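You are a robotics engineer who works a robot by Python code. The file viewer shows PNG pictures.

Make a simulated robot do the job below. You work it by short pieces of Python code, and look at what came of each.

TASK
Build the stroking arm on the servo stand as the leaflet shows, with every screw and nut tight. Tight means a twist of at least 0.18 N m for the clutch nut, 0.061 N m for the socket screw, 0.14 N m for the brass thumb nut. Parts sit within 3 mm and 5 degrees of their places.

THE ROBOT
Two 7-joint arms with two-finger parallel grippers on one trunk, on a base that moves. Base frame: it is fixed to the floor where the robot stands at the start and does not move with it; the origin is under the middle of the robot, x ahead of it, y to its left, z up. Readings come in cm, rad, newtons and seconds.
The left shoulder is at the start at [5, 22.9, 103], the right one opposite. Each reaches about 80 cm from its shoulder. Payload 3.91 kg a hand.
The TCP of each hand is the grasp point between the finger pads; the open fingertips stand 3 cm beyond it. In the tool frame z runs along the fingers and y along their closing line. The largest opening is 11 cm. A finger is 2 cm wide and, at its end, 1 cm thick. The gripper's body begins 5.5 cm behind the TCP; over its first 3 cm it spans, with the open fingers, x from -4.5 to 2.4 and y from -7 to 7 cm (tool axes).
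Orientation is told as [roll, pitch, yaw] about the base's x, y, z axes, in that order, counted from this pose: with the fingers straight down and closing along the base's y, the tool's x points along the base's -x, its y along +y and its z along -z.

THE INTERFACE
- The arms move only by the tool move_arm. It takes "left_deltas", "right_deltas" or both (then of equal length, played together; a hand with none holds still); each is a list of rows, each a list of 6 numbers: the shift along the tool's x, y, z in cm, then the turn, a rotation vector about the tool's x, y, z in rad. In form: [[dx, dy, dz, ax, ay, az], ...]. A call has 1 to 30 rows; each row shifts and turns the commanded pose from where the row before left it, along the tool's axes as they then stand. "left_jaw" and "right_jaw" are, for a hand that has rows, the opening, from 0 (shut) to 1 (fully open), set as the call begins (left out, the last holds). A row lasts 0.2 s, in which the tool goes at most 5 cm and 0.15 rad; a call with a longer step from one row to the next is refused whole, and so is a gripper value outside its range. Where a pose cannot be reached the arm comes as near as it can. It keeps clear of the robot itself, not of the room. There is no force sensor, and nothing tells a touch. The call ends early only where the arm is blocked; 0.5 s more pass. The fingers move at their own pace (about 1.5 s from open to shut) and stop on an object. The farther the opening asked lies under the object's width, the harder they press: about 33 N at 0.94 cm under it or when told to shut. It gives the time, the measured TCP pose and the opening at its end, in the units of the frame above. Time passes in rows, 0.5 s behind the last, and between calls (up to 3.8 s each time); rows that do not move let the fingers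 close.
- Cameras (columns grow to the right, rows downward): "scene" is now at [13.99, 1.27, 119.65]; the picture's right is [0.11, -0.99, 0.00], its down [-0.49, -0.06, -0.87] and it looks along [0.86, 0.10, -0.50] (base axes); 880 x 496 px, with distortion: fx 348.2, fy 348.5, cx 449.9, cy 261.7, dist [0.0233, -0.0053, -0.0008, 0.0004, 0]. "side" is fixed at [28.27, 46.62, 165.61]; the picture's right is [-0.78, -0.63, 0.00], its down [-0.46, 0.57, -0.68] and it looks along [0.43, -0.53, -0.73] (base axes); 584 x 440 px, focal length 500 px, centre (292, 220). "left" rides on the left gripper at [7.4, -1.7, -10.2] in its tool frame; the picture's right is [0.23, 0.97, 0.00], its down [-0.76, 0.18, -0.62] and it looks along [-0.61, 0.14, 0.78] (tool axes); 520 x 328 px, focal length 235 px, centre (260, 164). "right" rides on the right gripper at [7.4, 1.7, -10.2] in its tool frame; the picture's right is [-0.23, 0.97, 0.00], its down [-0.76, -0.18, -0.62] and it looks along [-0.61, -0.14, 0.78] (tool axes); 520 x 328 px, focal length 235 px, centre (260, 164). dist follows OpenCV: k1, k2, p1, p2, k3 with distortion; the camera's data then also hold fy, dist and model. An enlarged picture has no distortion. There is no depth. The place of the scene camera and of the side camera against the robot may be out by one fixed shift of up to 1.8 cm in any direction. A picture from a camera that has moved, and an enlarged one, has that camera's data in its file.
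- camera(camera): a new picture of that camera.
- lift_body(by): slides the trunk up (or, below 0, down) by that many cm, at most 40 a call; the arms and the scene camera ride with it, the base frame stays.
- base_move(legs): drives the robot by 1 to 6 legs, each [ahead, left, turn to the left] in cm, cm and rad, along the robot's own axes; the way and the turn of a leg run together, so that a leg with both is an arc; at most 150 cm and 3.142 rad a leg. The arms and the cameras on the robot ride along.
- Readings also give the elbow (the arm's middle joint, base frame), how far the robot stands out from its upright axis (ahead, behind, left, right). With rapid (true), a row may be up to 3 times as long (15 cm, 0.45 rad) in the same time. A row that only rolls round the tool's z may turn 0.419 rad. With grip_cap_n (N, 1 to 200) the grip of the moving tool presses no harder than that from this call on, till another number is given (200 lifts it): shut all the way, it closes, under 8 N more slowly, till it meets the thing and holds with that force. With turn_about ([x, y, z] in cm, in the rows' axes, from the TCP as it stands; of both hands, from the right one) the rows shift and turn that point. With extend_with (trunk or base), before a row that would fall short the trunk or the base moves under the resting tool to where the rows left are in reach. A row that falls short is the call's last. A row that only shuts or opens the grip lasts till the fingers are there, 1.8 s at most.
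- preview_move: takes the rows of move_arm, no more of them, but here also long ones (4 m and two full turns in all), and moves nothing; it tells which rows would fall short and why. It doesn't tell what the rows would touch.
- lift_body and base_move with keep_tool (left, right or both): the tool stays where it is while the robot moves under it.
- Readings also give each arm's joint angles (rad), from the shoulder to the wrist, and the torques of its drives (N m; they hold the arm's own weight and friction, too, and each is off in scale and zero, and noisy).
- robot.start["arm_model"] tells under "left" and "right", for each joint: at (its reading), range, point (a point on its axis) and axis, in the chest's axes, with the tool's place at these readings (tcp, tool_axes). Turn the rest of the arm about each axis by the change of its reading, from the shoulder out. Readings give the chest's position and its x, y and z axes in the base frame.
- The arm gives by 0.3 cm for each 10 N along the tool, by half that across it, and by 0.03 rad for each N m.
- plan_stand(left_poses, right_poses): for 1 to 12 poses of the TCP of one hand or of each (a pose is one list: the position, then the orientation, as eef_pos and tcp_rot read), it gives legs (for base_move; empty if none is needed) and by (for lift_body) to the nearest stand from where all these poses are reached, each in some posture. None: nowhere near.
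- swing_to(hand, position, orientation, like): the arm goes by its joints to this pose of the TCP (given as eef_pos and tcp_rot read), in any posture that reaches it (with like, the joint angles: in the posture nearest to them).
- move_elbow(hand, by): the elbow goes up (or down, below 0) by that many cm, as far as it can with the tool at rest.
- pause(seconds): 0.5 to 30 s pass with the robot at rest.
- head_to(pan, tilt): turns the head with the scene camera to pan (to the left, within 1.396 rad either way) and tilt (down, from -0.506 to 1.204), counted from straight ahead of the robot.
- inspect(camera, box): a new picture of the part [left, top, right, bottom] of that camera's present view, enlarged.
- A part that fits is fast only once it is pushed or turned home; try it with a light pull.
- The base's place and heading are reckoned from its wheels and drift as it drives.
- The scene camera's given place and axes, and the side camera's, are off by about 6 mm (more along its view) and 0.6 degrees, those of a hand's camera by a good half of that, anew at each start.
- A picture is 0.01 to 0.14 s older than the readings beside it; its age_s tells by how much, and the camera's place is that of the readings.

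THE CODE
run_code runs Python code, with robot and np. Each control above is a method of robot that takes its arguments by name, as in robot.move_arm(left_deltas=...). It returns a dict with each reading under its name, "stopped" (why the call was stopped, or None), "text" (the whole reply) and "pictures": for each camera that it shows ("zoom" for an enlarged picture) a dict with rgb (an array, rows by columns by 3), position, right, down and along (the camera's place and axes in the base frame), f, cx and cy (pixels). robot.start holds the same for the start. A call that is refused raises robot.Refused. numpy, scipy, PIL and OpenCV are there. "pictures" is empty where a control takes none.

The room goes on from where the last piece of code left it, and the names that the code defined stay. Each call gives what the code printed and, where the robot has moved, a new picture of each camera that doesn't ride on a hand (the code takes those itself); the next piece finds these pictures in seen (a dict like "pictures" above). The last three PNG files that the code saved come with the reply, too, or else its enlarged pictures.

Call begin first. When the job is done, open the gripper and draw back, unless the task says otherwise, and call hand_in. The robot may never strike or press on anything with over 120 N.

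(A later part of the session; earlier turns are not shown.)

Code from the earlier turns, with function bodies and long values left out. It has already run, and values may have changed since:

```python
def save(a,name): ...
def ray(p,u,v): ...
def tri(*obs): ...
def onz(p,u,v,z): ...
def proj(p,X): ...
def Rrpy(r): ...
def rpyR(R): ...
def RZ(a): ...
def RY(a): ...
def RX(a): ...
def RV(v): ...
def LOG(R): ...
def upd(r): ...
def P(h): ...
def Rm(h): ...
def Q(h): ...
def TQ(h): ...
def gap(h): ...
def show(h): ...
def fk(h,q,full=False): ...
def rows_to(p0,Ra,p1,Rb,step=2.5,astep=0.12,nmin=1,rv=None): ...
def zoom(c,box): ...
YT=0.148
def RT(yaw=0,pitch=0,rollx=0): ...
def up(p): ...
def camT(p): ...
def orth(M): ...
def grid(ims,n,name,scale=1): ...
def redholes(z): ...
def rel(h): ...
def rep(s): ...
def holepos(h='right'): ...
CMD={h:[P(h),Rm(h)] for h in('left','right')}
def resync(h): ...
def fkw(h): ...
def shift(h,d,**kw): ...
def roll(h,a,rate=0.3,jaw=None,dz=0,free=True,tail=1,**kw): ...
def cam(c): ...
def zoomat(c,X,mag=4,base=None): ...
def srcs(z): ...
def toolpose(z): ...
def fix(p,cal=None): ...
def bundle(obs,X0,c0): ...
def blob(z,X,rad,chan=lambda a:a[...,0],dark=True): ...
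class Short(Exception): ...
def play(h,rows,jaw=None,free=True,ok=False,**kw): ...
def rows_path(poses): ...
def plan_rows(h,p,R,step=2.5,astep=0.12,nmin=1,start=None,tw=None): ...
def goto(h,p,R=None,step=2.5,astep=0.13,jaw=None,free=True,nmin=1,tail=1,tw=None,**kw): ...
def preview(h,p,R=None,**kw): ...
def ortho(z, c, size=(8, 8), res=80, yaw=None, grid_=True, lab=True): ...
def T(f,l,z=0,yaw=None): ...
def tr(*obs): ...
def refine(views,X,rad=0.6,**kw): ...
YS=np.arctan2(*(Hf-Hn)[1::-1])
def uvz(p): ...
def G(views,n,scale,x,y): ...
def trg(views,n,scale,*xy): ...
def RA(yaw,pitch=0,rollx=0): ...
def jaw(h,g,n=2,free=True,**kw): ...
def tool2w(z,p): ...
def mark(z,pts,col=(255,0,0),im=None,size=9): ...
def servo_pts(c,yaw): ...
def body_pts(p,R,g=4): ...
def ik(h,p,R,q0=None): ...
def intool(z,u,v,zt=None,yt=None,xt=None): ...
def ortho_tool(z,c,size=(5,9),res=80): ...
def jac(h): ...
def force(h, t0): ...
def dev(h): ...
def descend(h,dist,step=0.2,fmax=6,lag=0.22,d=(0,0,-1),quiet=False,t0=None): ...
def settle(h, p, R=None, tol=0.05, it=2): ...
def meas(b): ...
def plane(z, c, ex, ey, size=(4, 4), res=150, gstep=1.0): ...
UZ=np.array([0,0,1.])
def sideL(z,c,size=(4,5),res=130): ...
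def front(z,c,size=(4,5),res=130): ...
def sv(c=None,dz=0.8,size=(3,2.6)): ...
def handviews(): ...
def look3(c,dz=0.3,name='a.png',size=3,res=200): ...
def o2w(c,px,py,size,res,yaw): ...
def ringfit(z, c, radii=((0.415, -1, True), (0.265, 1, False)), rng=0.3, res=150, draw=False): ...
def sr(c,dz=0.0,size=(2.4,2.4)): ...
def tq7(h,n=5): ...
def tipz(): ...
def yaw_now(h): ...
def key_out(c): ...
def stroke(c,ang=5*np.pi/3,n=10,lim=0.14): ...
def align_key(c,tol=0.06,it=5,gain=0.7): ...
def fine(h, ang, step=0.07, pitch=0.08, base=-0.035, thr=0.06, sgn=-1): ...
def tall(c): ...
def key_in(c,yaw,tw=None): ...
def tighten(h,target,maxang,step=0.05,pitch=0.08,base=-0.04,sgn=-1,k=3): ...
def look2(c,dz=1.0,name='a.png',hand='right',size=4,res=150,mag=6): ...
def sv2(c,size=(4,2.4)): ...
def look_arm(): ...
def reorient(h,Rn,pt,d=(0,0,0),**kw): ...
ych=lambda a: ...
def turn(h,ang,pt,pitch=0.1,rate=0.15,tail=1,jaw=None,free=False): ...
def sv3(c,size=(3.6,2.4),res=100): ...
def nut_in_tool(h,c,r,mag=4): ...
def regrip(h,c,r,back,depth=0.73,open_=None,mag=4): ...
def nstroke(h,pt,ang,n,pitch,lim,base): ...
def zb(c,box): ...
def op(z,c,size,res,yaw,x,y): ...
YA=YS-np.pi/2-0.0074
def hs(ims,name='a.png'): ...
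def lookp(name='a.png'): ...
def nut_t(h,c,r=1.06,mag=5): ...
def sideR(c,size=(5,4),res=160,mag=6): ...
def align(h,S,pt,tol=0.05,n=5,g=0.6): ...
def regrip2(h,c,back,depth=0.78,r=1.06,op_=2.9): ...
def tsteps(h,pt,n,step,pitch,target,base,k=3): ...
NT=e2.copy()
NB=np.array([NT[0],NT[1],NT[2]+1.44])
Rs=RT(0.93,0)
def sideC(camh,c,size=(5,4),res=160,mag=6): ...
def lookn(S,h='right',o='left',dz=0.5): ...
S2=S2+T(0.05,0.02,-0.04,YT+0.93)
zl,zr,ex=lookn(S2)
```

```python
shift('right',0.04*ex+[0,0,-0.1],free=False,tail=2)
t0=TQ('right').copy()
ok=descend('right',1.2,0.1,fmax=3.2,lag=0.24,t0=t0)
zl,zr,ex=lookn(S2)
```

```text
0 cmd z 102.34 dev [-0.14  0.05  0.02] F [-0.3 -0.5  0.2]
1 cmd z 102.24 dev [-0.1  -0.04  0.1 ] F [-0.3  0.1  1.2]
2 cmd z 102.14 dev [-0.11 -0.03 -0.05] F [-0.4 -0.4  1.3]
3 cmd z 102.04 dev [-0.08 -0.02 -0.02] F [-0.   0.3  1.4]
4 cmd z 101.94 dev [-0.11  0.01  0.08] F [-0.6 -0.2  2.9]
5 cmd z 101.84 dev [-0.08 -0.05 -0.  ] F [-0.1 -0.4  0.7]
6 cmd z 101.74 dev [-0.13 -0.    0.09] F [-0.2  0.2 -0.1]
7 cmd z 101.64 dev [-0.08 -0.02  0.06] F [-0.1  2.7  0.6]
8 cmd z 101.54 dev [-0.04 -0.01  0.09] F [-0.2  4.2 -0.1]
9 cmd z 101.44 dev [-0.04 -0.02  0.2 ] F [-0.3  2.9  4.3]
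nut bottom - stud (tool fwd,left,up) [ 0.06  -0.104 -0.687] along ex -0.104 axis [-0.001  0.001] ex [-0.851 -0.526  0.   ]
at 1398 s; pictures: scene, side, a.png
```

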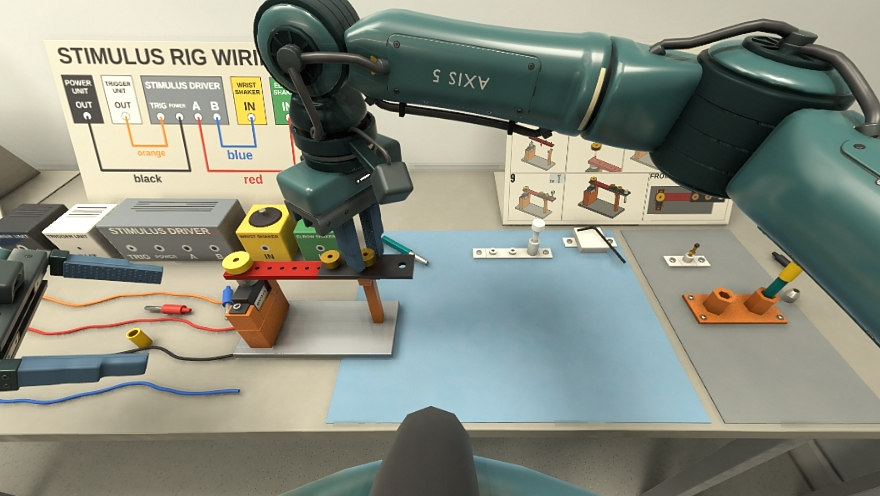

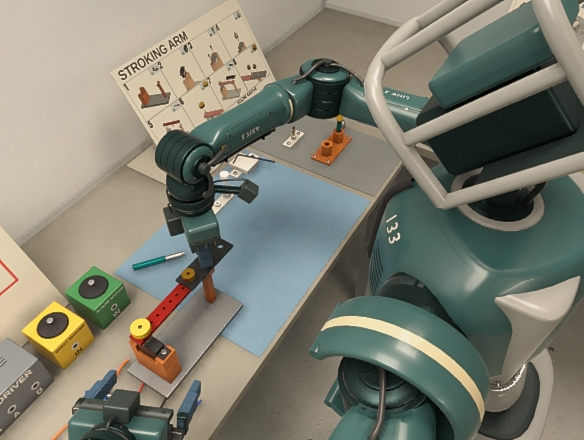

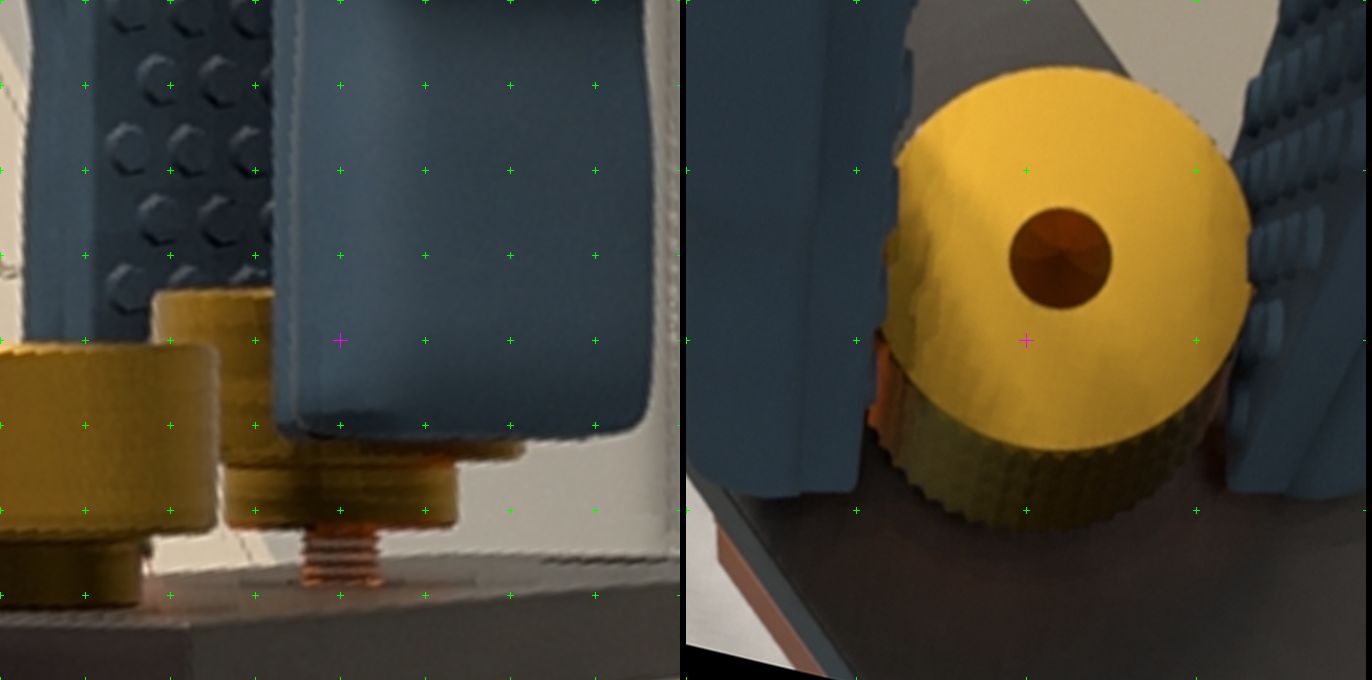

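```python
shift('right',[0,0.07,0.02],free=False)
pt=np.array([NT[0],NT[1],0])
ims=[sideC('left',S2,(4,3),150)[0]]
r=nstroke('right',pt,5.3,7,0.08,0.14,0.08)
print(Q('right'),force('right',t0))
ims.append(sideC('left',S2,(4,3),150)[0]);hs(ims)
```

```text
net [-0.02, -0.02, 0.02, 0.05, 0.0, -0.02, 0.05] F dev [0.09 0.08 0.05]
[ 1.754 -0.019 -1.627  1.421 -1.382  1.541  2.669] [-2.078 -0.156  3.22 ]
at 1409 s; pictures: scene, side, a.png
```

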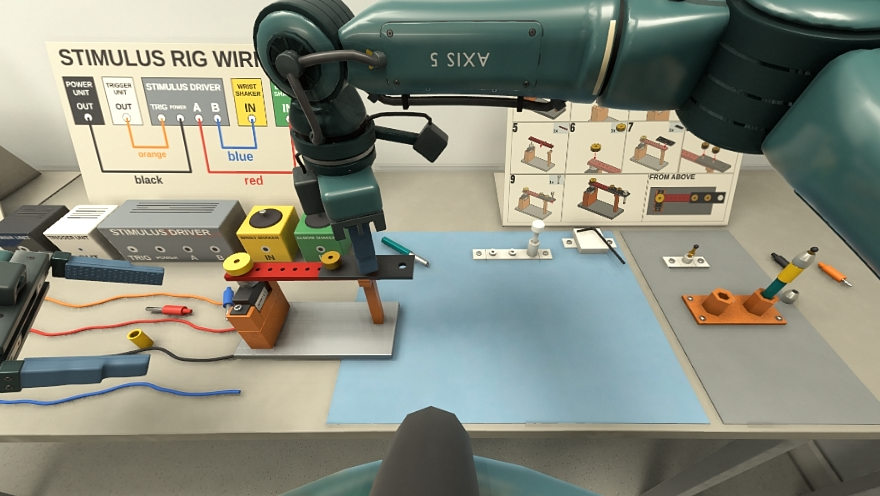

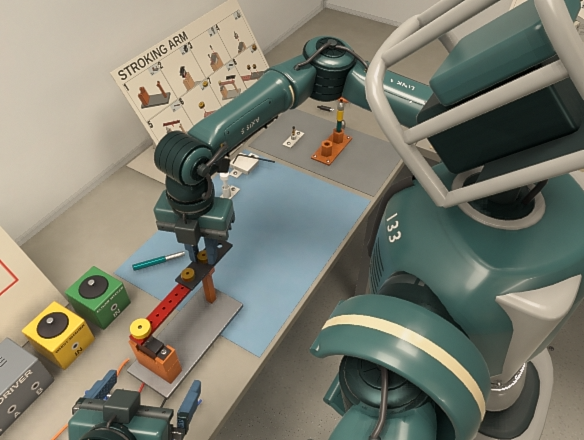

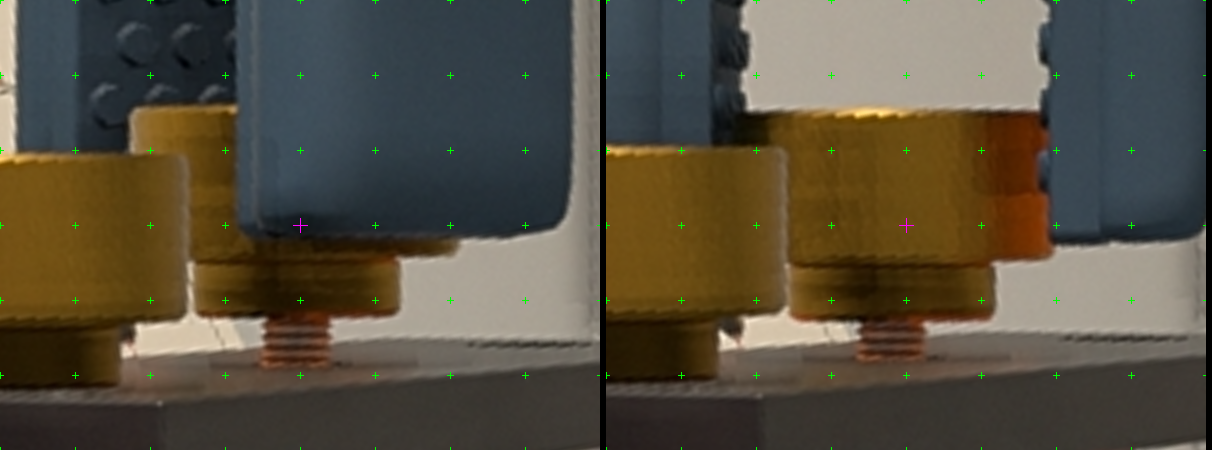

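```python
t,R=fix(cam('right'))['tool'];Nb2=t+R@NT;Nb2[2]=S2[2]+0.75;print(Nb2-S2)
ims=[]
for k in range(3):
    pt,X,im=regrip2('right',Nb2,5.3,op_=2.8);Nb2[:2]=X[:2]
    r=nstroke('right',pt,5.3,8,0.08,0.14,0.08);Nb2[2]-=0.067
    ims.append(sideC('left',S2,(4,3),150)[0])
    if r: break
print(Q('right'));hs(ims)
```

```text
[0.067 0.097 0.75 ]
  regrip 3 [-0.06  0.    2.05] [-0.   -0.03  2.06] score 6.2 6.1 gap 2.07 q7 -2.62 X [73.26 15.07 99.31]
  net [0.03, 0.01, 0.01, 0.07, -0.04, -0.01, 0.03, 0.0] F dev [0.01 0.02 0.03]
  regrip 1 [0.04 0.03 2.2 ] [ 0.04 -0.03  2.19] score 6.2 6.1 gap 2.02 q7 -2.62 X [73.28 15.06 99.25]
  net [-0.03, 0.02, 0.02, 0.01, 0.05, 0.01, -0.03, -0.04] F dev [-0.08  0.14  0.09]
  regrip 3 [0.   0.05 2.1 ] [ 0.02 -0.01  2.18] score 6.3 6.2 gap 2.03 q7 -2.63 X [73.32 15.12 99.18]
  net [-0.04, 0.01, 0.03, 0.01, -0.02, -0.02, 0.01, 0.05] F dev [-0.    0.    0.13]
[ 1.756 -0.024 -1.632  1.412 -1.377  1.541  2.66 ]
at 1463 s; pictures: scene, side, a.png
```

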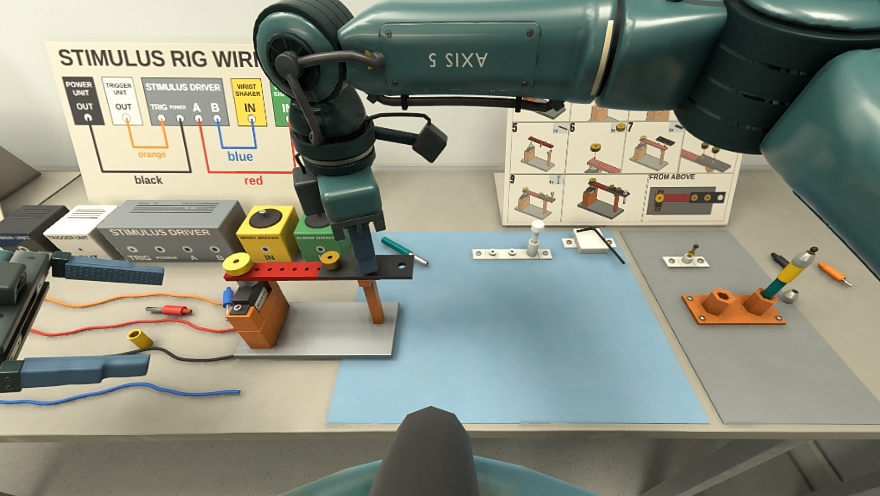

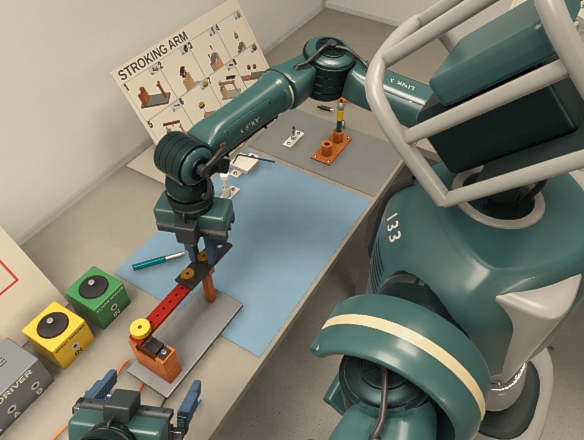

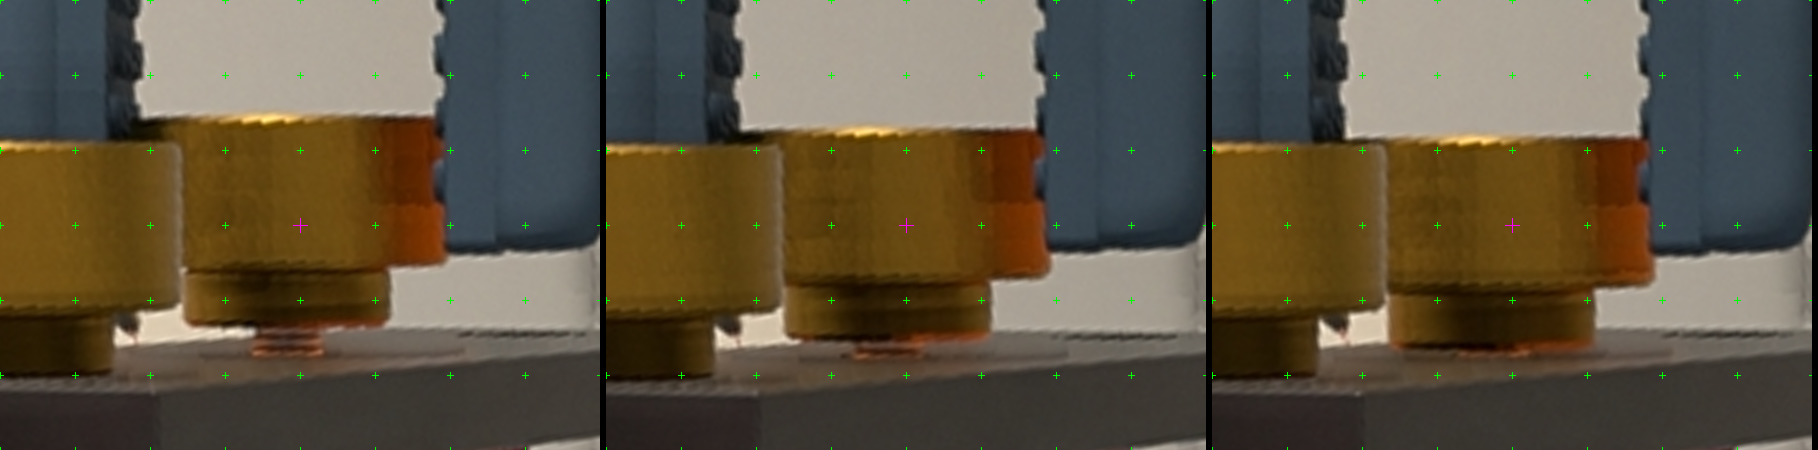

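```python
pt,X,im=regrip2('right',Nb2,5.3,op_=2.8);Nb2[:2]=X[:2]
tsteps('right',pt,26,0.2,0.08,0.11,0.08)
hs([sideC('left',S2,(4,3),150)[0]])
```

```text
regrip 1 [0.04 0.02 2.2 ] [ 0.03 -0.02  2.2 ] score 6.3 6.0 gap 2.07 q7 -2.62 X [73.25 15.09 99.11]
  net [0.02, 0.05, -0.08, -0.01, 0.07, 0.0, -0.04, 0.0, -0.04, 0.01, 0.05, 0.0, 0.04, -0.02, -0.02, -0.01, -0.01, 0.05, 0.04, 0.06, 0.05, 0.1, 0.08, 0.09, 0.18] q7 2.35 [ 0.11 -0.    0.23]
at 1487 s; pictures: scene, side, a.png
```

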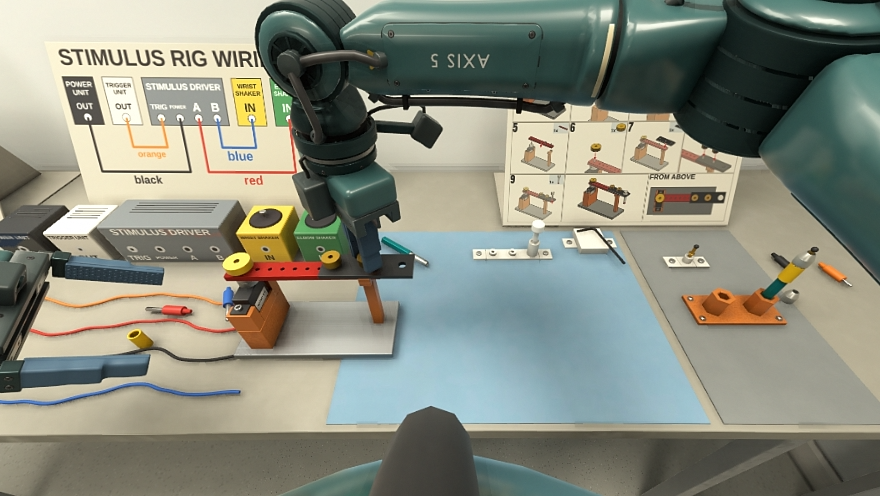

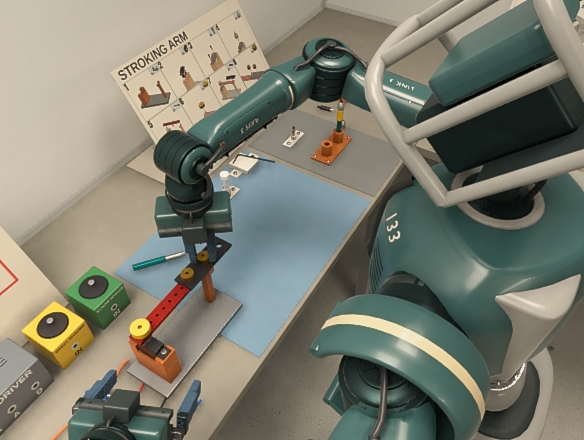

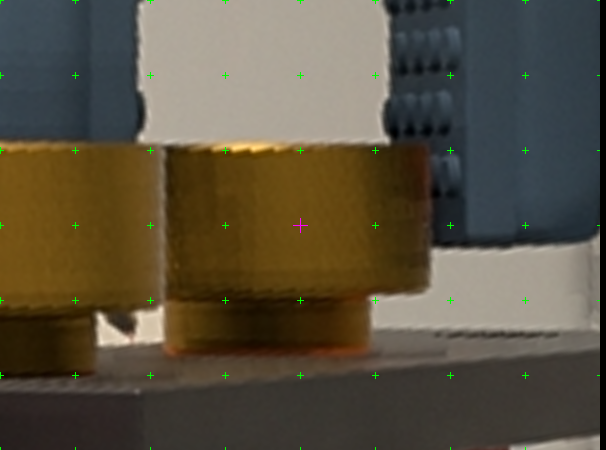

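```python
Nb2[2]=S2[2]+0.52
pt,X,im=regrip2('right',Nb2,4.0,op_=2.8);Nb2[:2]=X[:2]
tsteps('right',pt,19,0.08,0.08,0.245,0.08,k=5)
hs([sideC('left',S2,(4,3),150)[0]])
```

```text
regrip 3 [0.04 0.04 2.29] [ 0.01 -0.02  2.27] score 6.6 6.1 gap 2.08 q7 -1.63 X [73.39 15.01 99.08]
  net [0.12, 0.18, 0.21, 0.15, 0.22, 0.23, 0.24, 0.18, 0.2, 0.18, 0.14, -0.02, 0.11, 0.11, 0.23, 0.27, 0.23, 0.26, 0.28] q7 -0.12 [ 0.06 -0.07  0.19]
at 1505 s; pictures: scene, side, a.png
```

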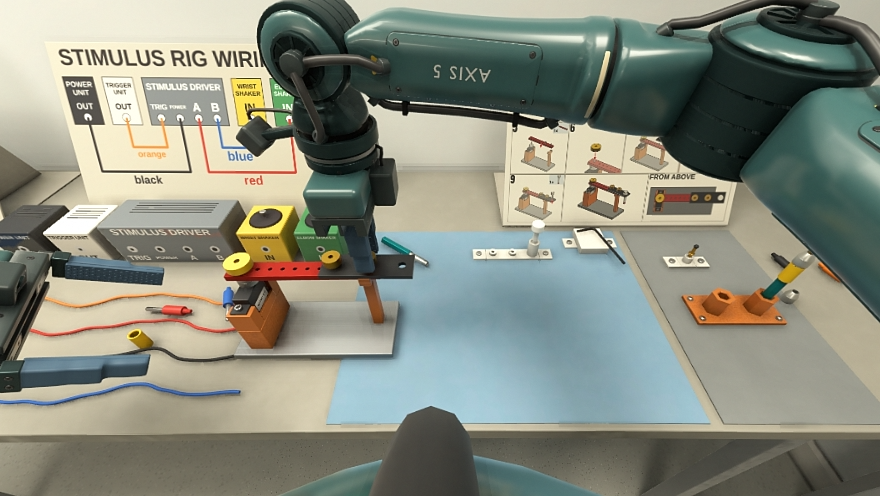

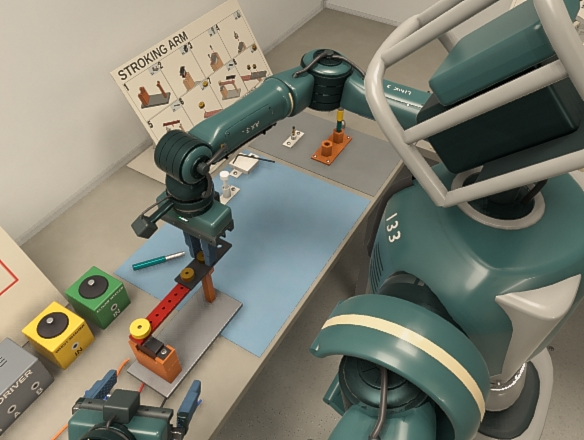

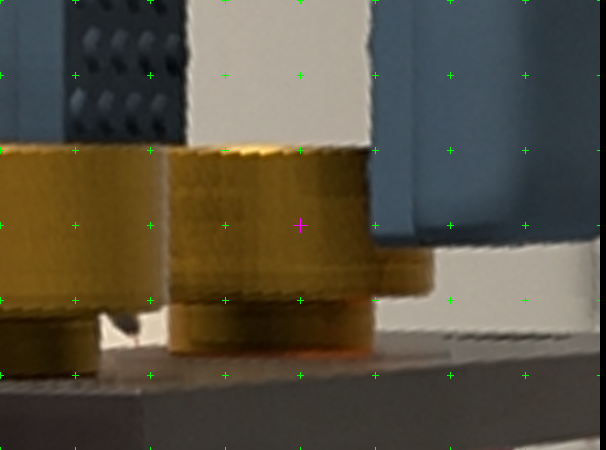

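```python
tsteps('right',pt,3,0.05,0.08,0.3,0.08,k=3)
jaw('right',2.8,free=False)
o=tsteps('right',pt,8,0.06,0,0.2,0.08);print(np.mean(o))
shift('right',[0,0,4],free=True,step=1,tail=2)
S3=S2+T(0,-4.2,-0.9,YS)
print(Q('right'),uvz(P('right')))
zr=zoomat('right',S2+[0,0,-0.9],2)
hs([sideC('left',S2,(8,4),130,4)[0],ortho(zr,S2+[0,0,-0.9],(6,13),55,YA)])
```

```text
net [0.27, 0.25, 0.2] q7 0.02 [ 0.1  -0.11  0.13]
  net [-0.06, -0.07, 0.0, 0.03, 0.06, -0.03, 0.03, 0.02] q7 0.52 [ 0.1  -0.13  0.16]
-0.0025000000000000005
[ 1.752 -0.024 -1.499  1.386 -1.407  1.674  0.503] [ 74.75    3.951 105.49 ]
at 1513 s; pictures: scene, side, a.png
```

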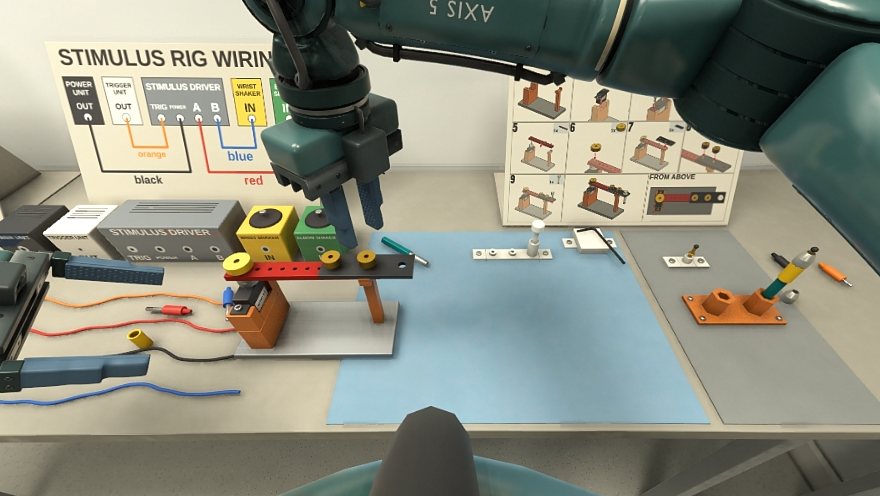

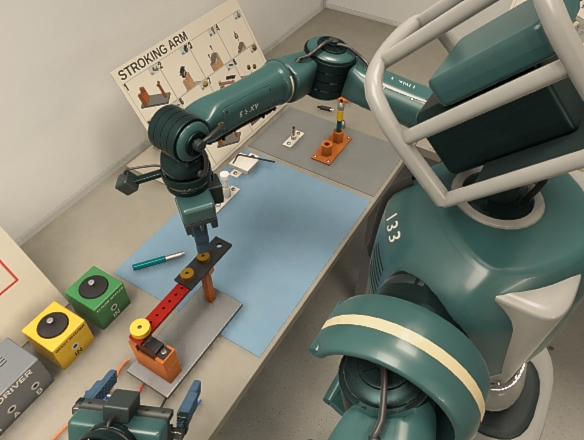

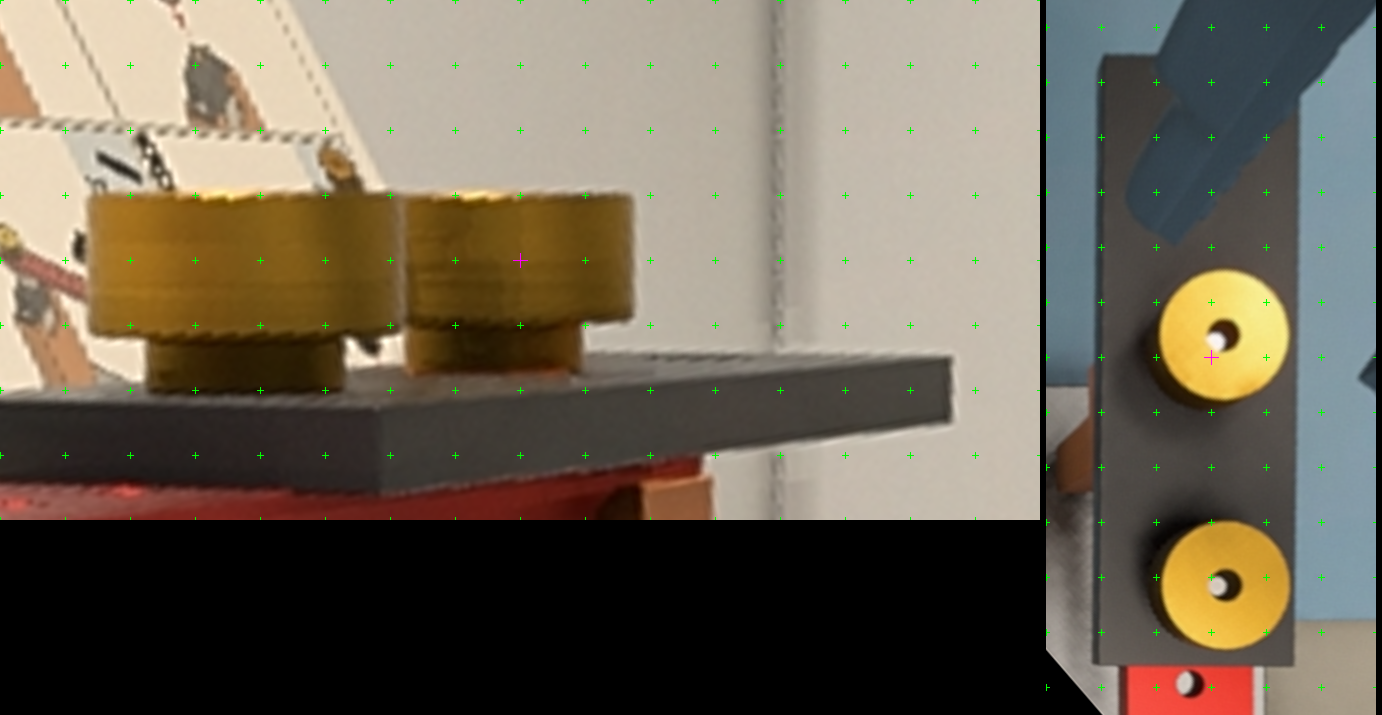

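```python
jaw('right',7,free=True)
V=[]
for du,dv in [(0,2),(2,-5)]:
    goto('right',[*(S3+T(du,dv,0))[:2],104.5],RT(0,0),free=True,step=2,tail=3)
    V.append(zoomat('right',S3,6))
hs([ortho(z,S3,(3,3),200,YT) for z in V])
Br=T(88.8,-20.2,92.3)
VB=[]
for du,dv in [(-4,5),(-4,-4)]:
    goto('right',[*(Br+T(du,dv,0))[:2],102],RT(0,0),free=True,step=2,tail=3)
    VB.append(zoomat('right',Br-[0,0,1.5],3.5));print(Q('right'))
hs([ortho(z,Br,(6,8),100,YT) for z in VB],'b.png')
```

```text
[ 1.613  0.438 -1.449  1.428 -1.553  1.71  -2.142]
[ 1.604  0.653 -1.44   1.501 -1.562  1.724 -2.293]
at 1524 s; pictures: scene, side, a.png, b.png
```

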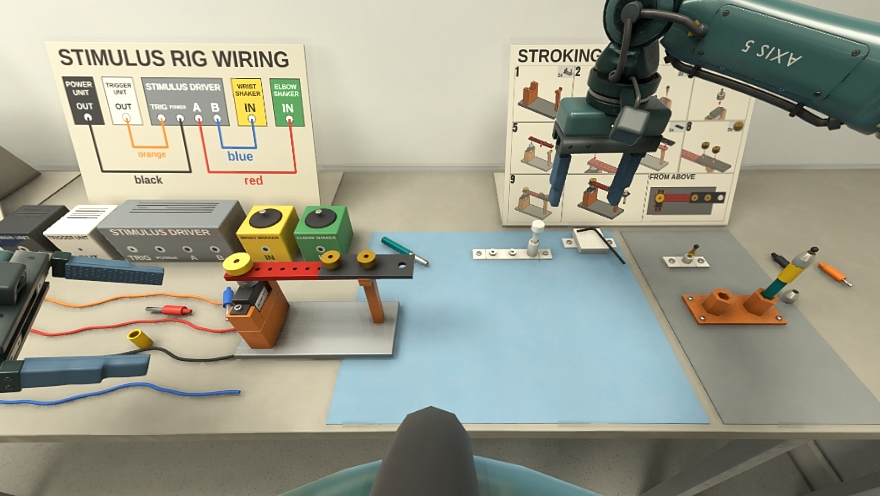

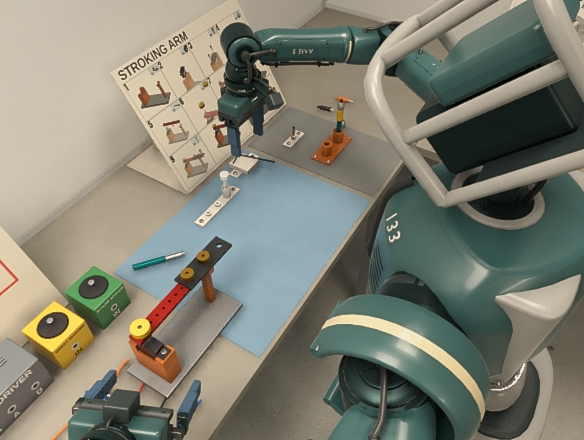

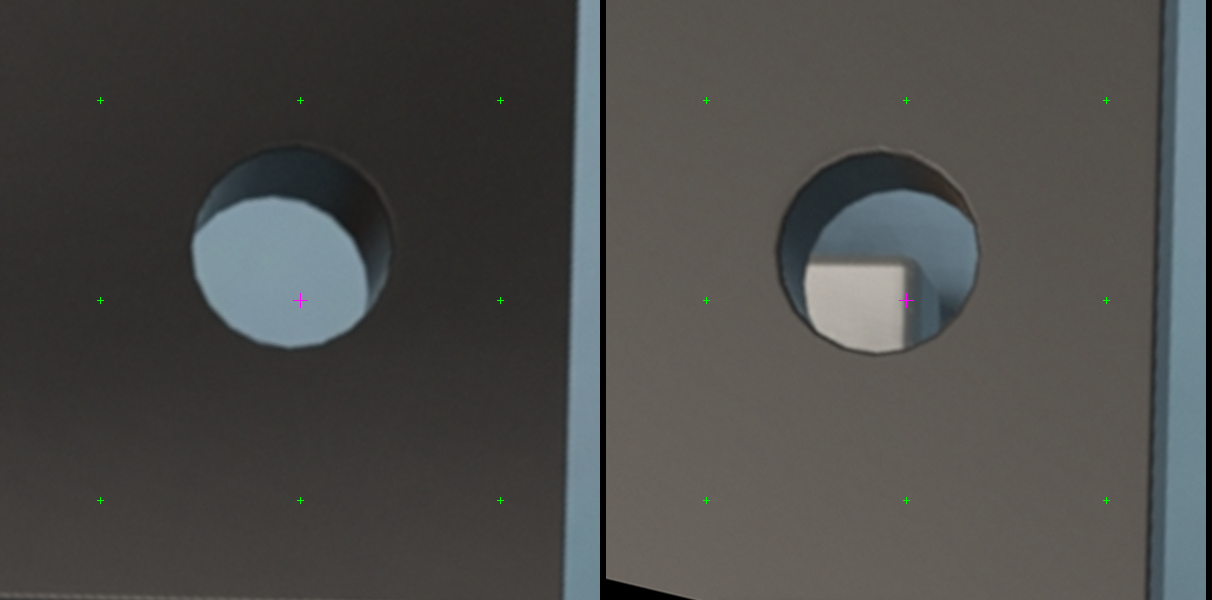

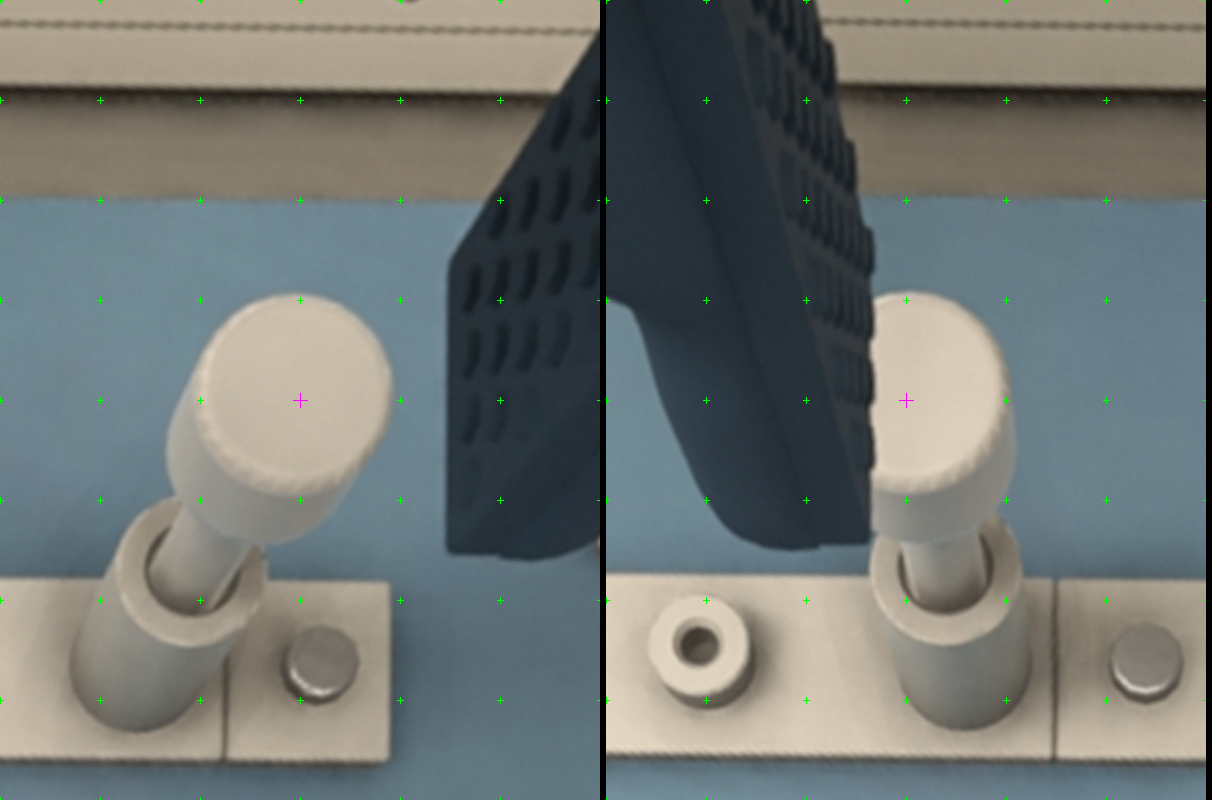

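```python
a=(S3,(3,3),200,YT)
S3n,e=tr(op(V[0],*a,292,246),op(V[1],*a,272.5,250));print(S3n,uvz(S3n),e,S3n-S3)
a=(Br,(6,8),100,YT)
Bn,e=tr(op(VB[0],*a,293,392),op(VB[1],*a,303,391));print(Bn,uvz(Bn),e)
Tb,e=tr(op(VB[0],*a,193,570),op(VB[1],*a,945-606,571));print('tube top',uvz(Tb),e)
Rn=RT(0,0)
goto('right',Bn+[0,0,8],Rn,free=True,step=2,jaw=3.4/11)
goto('right',Bn+[0,0,4.3],Rn,free=False,step=0.8,tail=3)
z=zoomat('right',Bn-[0,0,1],3.5);print(RZ(-YT)@(fix(z)['tool'][0]-Bn))
s=zoomat('scene',Bn-[0,0,2],12)
hs([ortho(z,Bn,(5,6),120,YT),front(s,Bn-[0,0,2],(5,10),72)])
```

```text
[73.794 10.967 97.904] [74.605 -0.035 97.904] [0.004, 0.004] [0.155 0.112 0.239]
[91.015 -6.864 92.066] [ 89.008 -20.21   92.066] [0.004, 0.004]
tube top [ 88.957 -20.222  88.247] [0.008, 0.008]
[ 0.089 -0.024  4.381]
at 1527 s; pictures: scene, side, a.png
```

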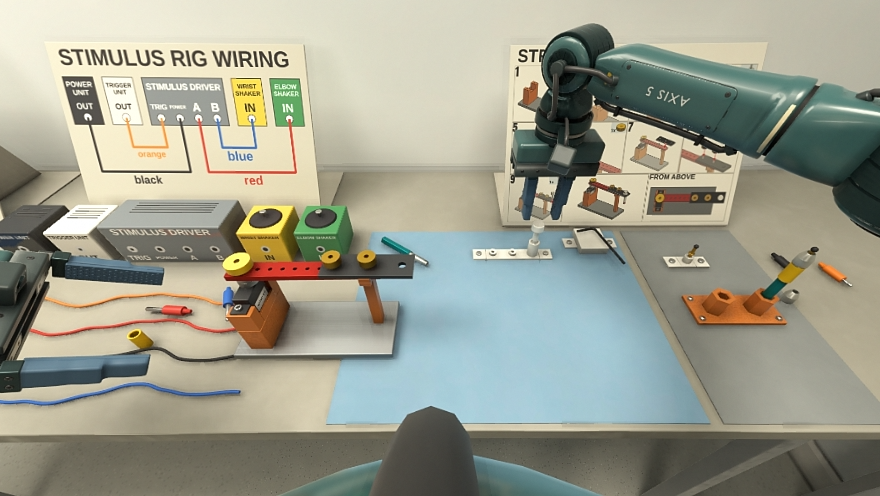

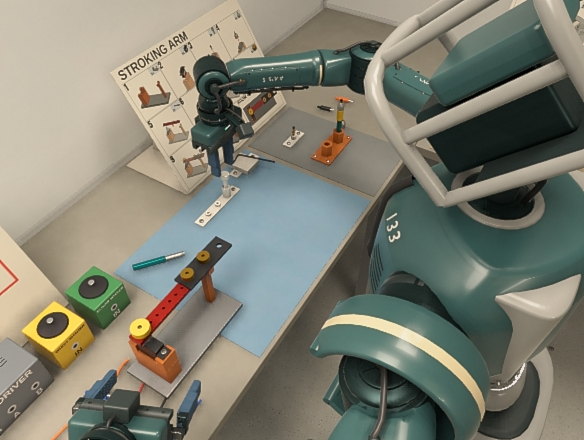

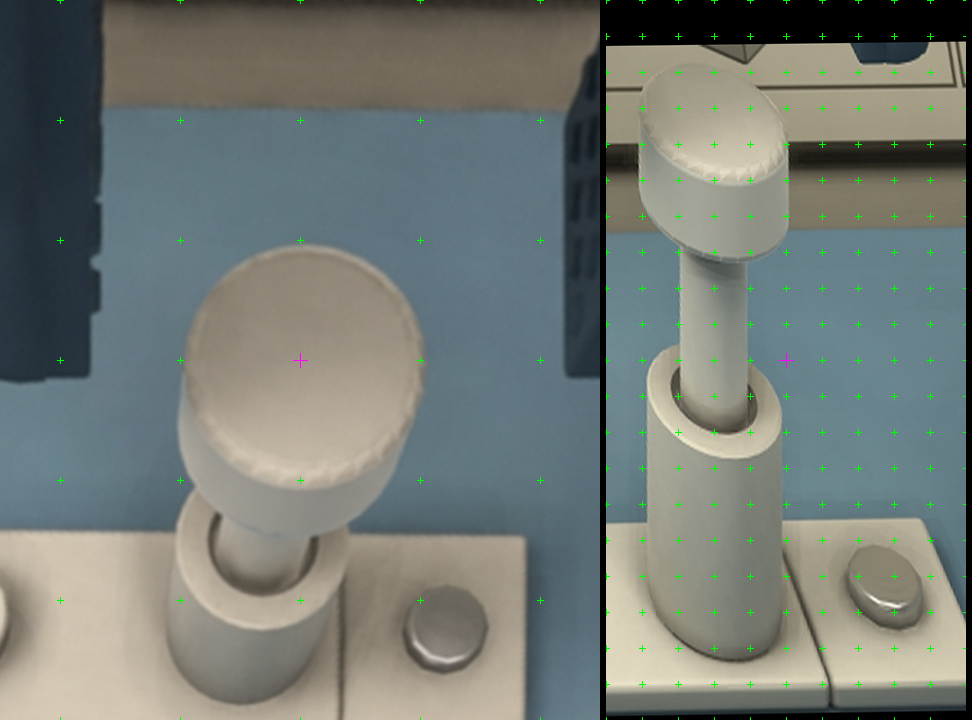

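```python
Bn=Bn+T(-0.03,-0.04,0.05)
goto('right',Bn+T(-0.05,0,2.05),Rn,free=False,step=0.5,tail=3)
def head_t(h,c,r=1.0):
    z=zoomat(h,c,5);X,sc_,im=ringfit(z,c,radii=((r,0,True),),rng=0.3,res=120);t,R=fix(z)['tool'];return R.T@(X-t),X,sc_,im
for i in range(4):
    e,X,sc_,im=head_t('right',Bn);print(e,sc_)
    if np.linalg.norm(e[:2])<0.06 or i==3: break
    shift('right',0.6*CMD['right'][1]@np.r_[e[:2],0],free=False,tail=2)
print(jaw('right',0,free=False))
e,X,sc_,im=head_t('right',Bn);print(e,sc_)
ok=descend('right',3.2,0.4,fmax=5,lag=0.4,d=(0,0,1));print(ok)
if ok: shift('right',[0,0,2.0],free=False,step=0.7,tail=2)
t,R=fix(cam('right'))['tool'];BT=e.copy()
z=zoomat('right',t+R@(BT+[0,0,3]),3);s=zoomat('scene',t+R@(BT+[0,0,4]),10)
hs([im,z['rgb'],front(s,t+R@(BT+[0,0,4]),(5,10),60)])
```

```text
[0.001 0.047 2.203] 1.6852634804507314
1.85
[ 0.051 -0.06   2.2  ] 1.515388056969324
0 cmd z 94.57 dev [-0.03 -0.    0.03] F [-0. -0. -0.]
1 cmd z 94.97 dev [ 0.04 -0.07  0.07] F [-1.1  2.  -1.3]
2 cmd z 95.37 dev [-0.01 -0.07 -0.01] F [-1.5  0.5 -0.3]
3 cmd z 95.77 dev [-0.02 -0.07 -0.01] F [-0.5  0.2 -0.7]
4 cmd z 96.17 dev [ 0.02 -0.07  0.03] F [-0.4  0.8 -0.2]
5 cmd z 96.57 dev [-0.04 -0.1  -0.06] F [ 0.2 -0.  -0.5]
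6 cmd z 96.97 dev [ 0.04 -0.03 -0.07] F [-0.  -0.6 -0.6]
7 cmd z 97.37 dev [-0.12  0.   -0.07] F [ 0.5 -0.7 -0.1]
True
at 1535 s; pictures: scene, side, a.png
```

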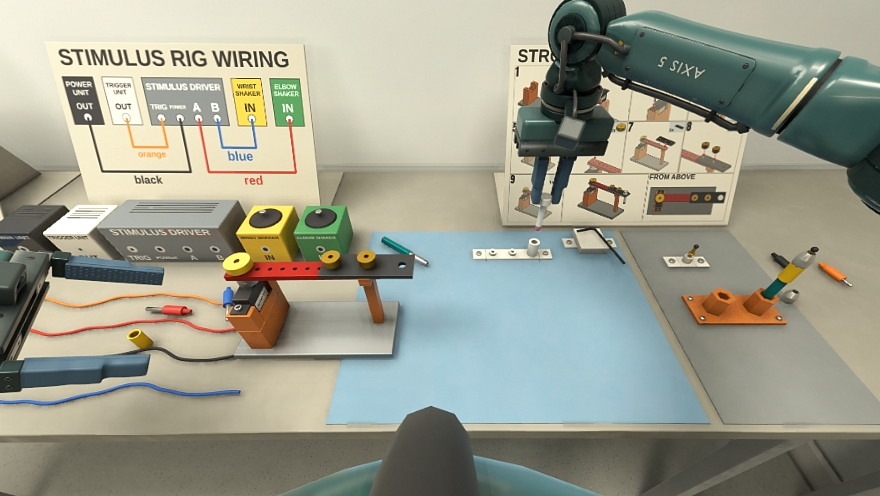

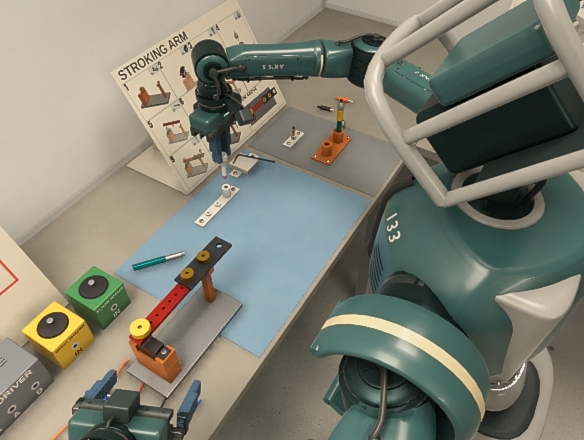

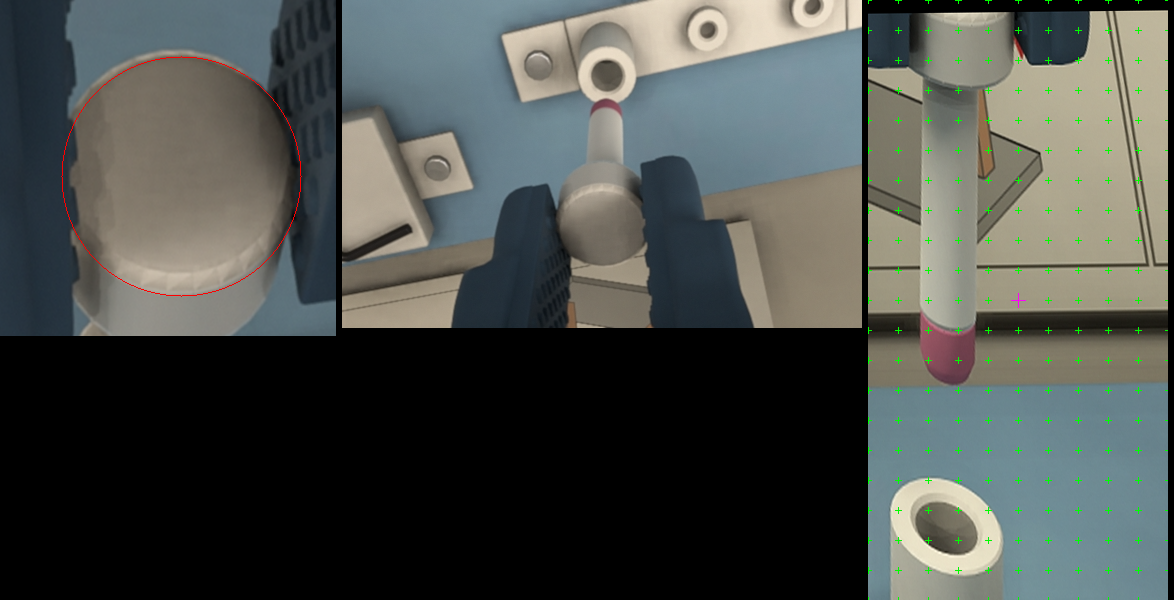

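```python
S3=S3n.copy();S3[2]=97.7
S3=onz(fix(V[0]),*op(V[0],S3n,(3,3),200,YT,299.5,299.5)[1:],97.7);print(S3-S3n)
S3b=onz(fix(V[1]),*proj(fix(V[1]),S3n),97.7);print(S3b-S3n);S3=(S3+S3b)/2
Rs=RT(0.9,0)
goto('right',T(85,-18,108),Rn,free=True,step=2)
print(preview('right',S3+[0,0,10.3],Rs))
goto('right',S3+[0,0,10.3],Rs,free=True,step=2,tail=3);print(Q('right'))
BP=np.array([0.0,-0.03,8.8])
def lookb(dz=2.0,size=(4,7),res=110):
    im,zl,ex=sideC('left',S3+[0,0,dz],size,res,5);zr=zoomat('right',S3+[0,0,0.5],6);t,R=fix(zr)['tool'];yw=np.arctan2(-R[1,0],-R[0,0])
    print('tip - hole (fwd,left,up)',np.round(RZ(-yw)@(t+R@BP-S3),3),'along ex',round((t+R@BP-S3)@ex,3))
    hs([im,ortho(zr,S3,(4,4),170,yw)]);return zl,zr,ex
zl,zr,ex=lookb(3.5,(4,9),90)
```

```text
[ 0.092 -0.029 -0.204]
[ 0.057  0.048 -0.204]
every row is in reach
[ 1.756  0.093 -1.405  1.487 -1.4    1.765 -2.613]
tip - hole (fwd,left,up) [0.076 0.016 1.723] along ex -0.058
at 1539 s; pictures: scene, side, a.png
```

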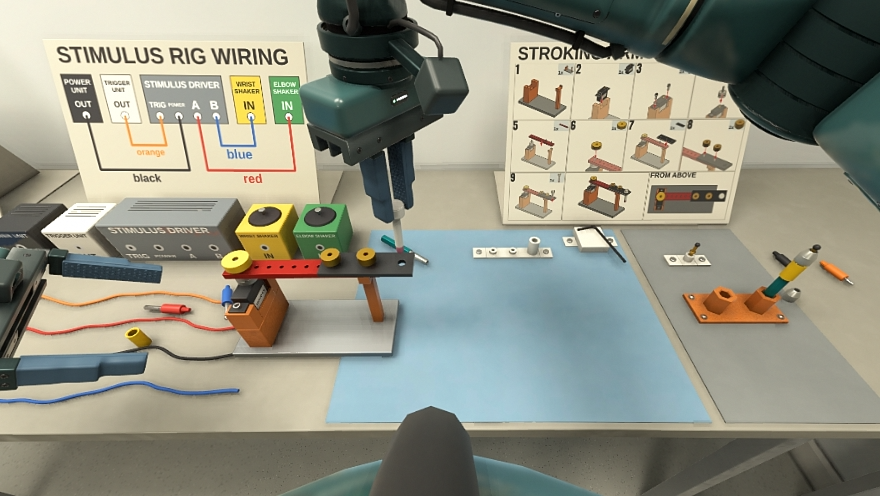

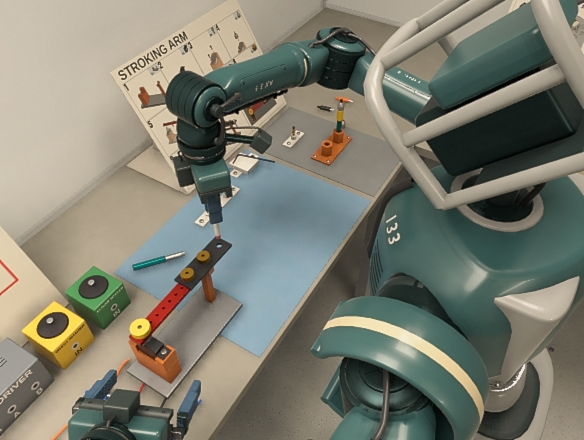

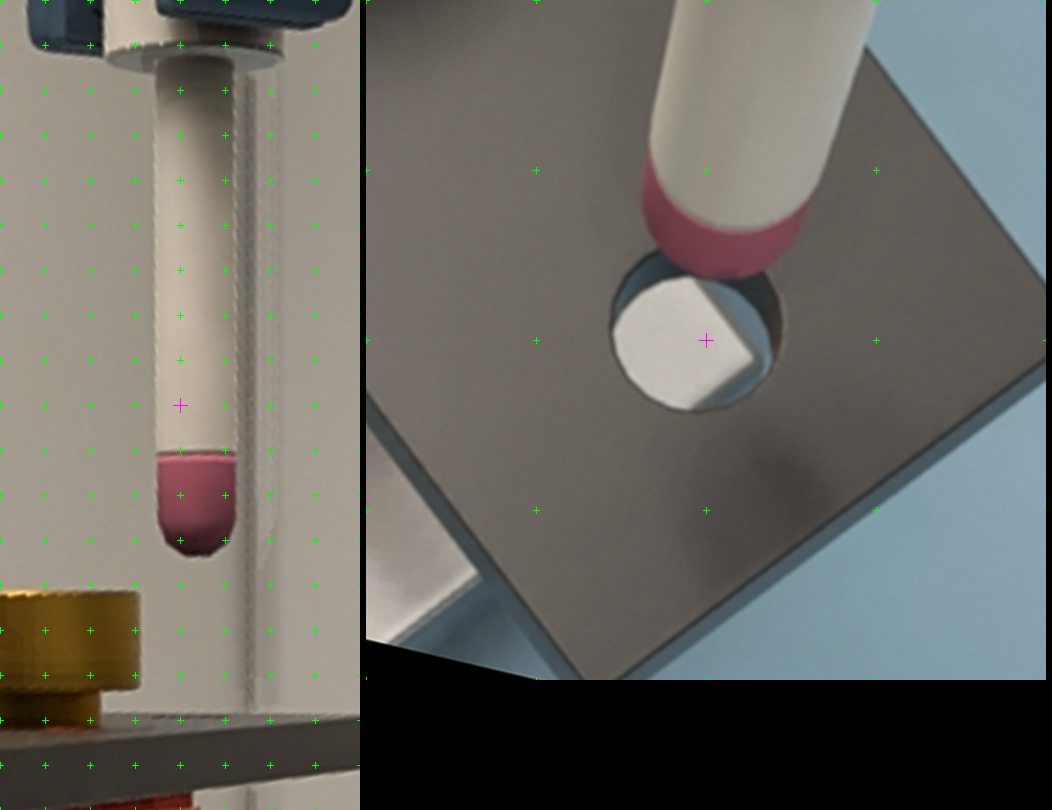

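```python
S3=S3+T(0.08,0.05,0,YT+0.9);BP[2]=8.7
shift('right',T(0.05,0.03,-1.55,YT+0.9),free=False,step=0.5,tail=3)
zl,zr,ex=lookb(0.6,(3,3),220)
```

```text
tip - hole (fwd,left,up) [-0.035 -0.018  0.226] along ex 0.021
at 1541 s; pictures: scene, side, a.png
```

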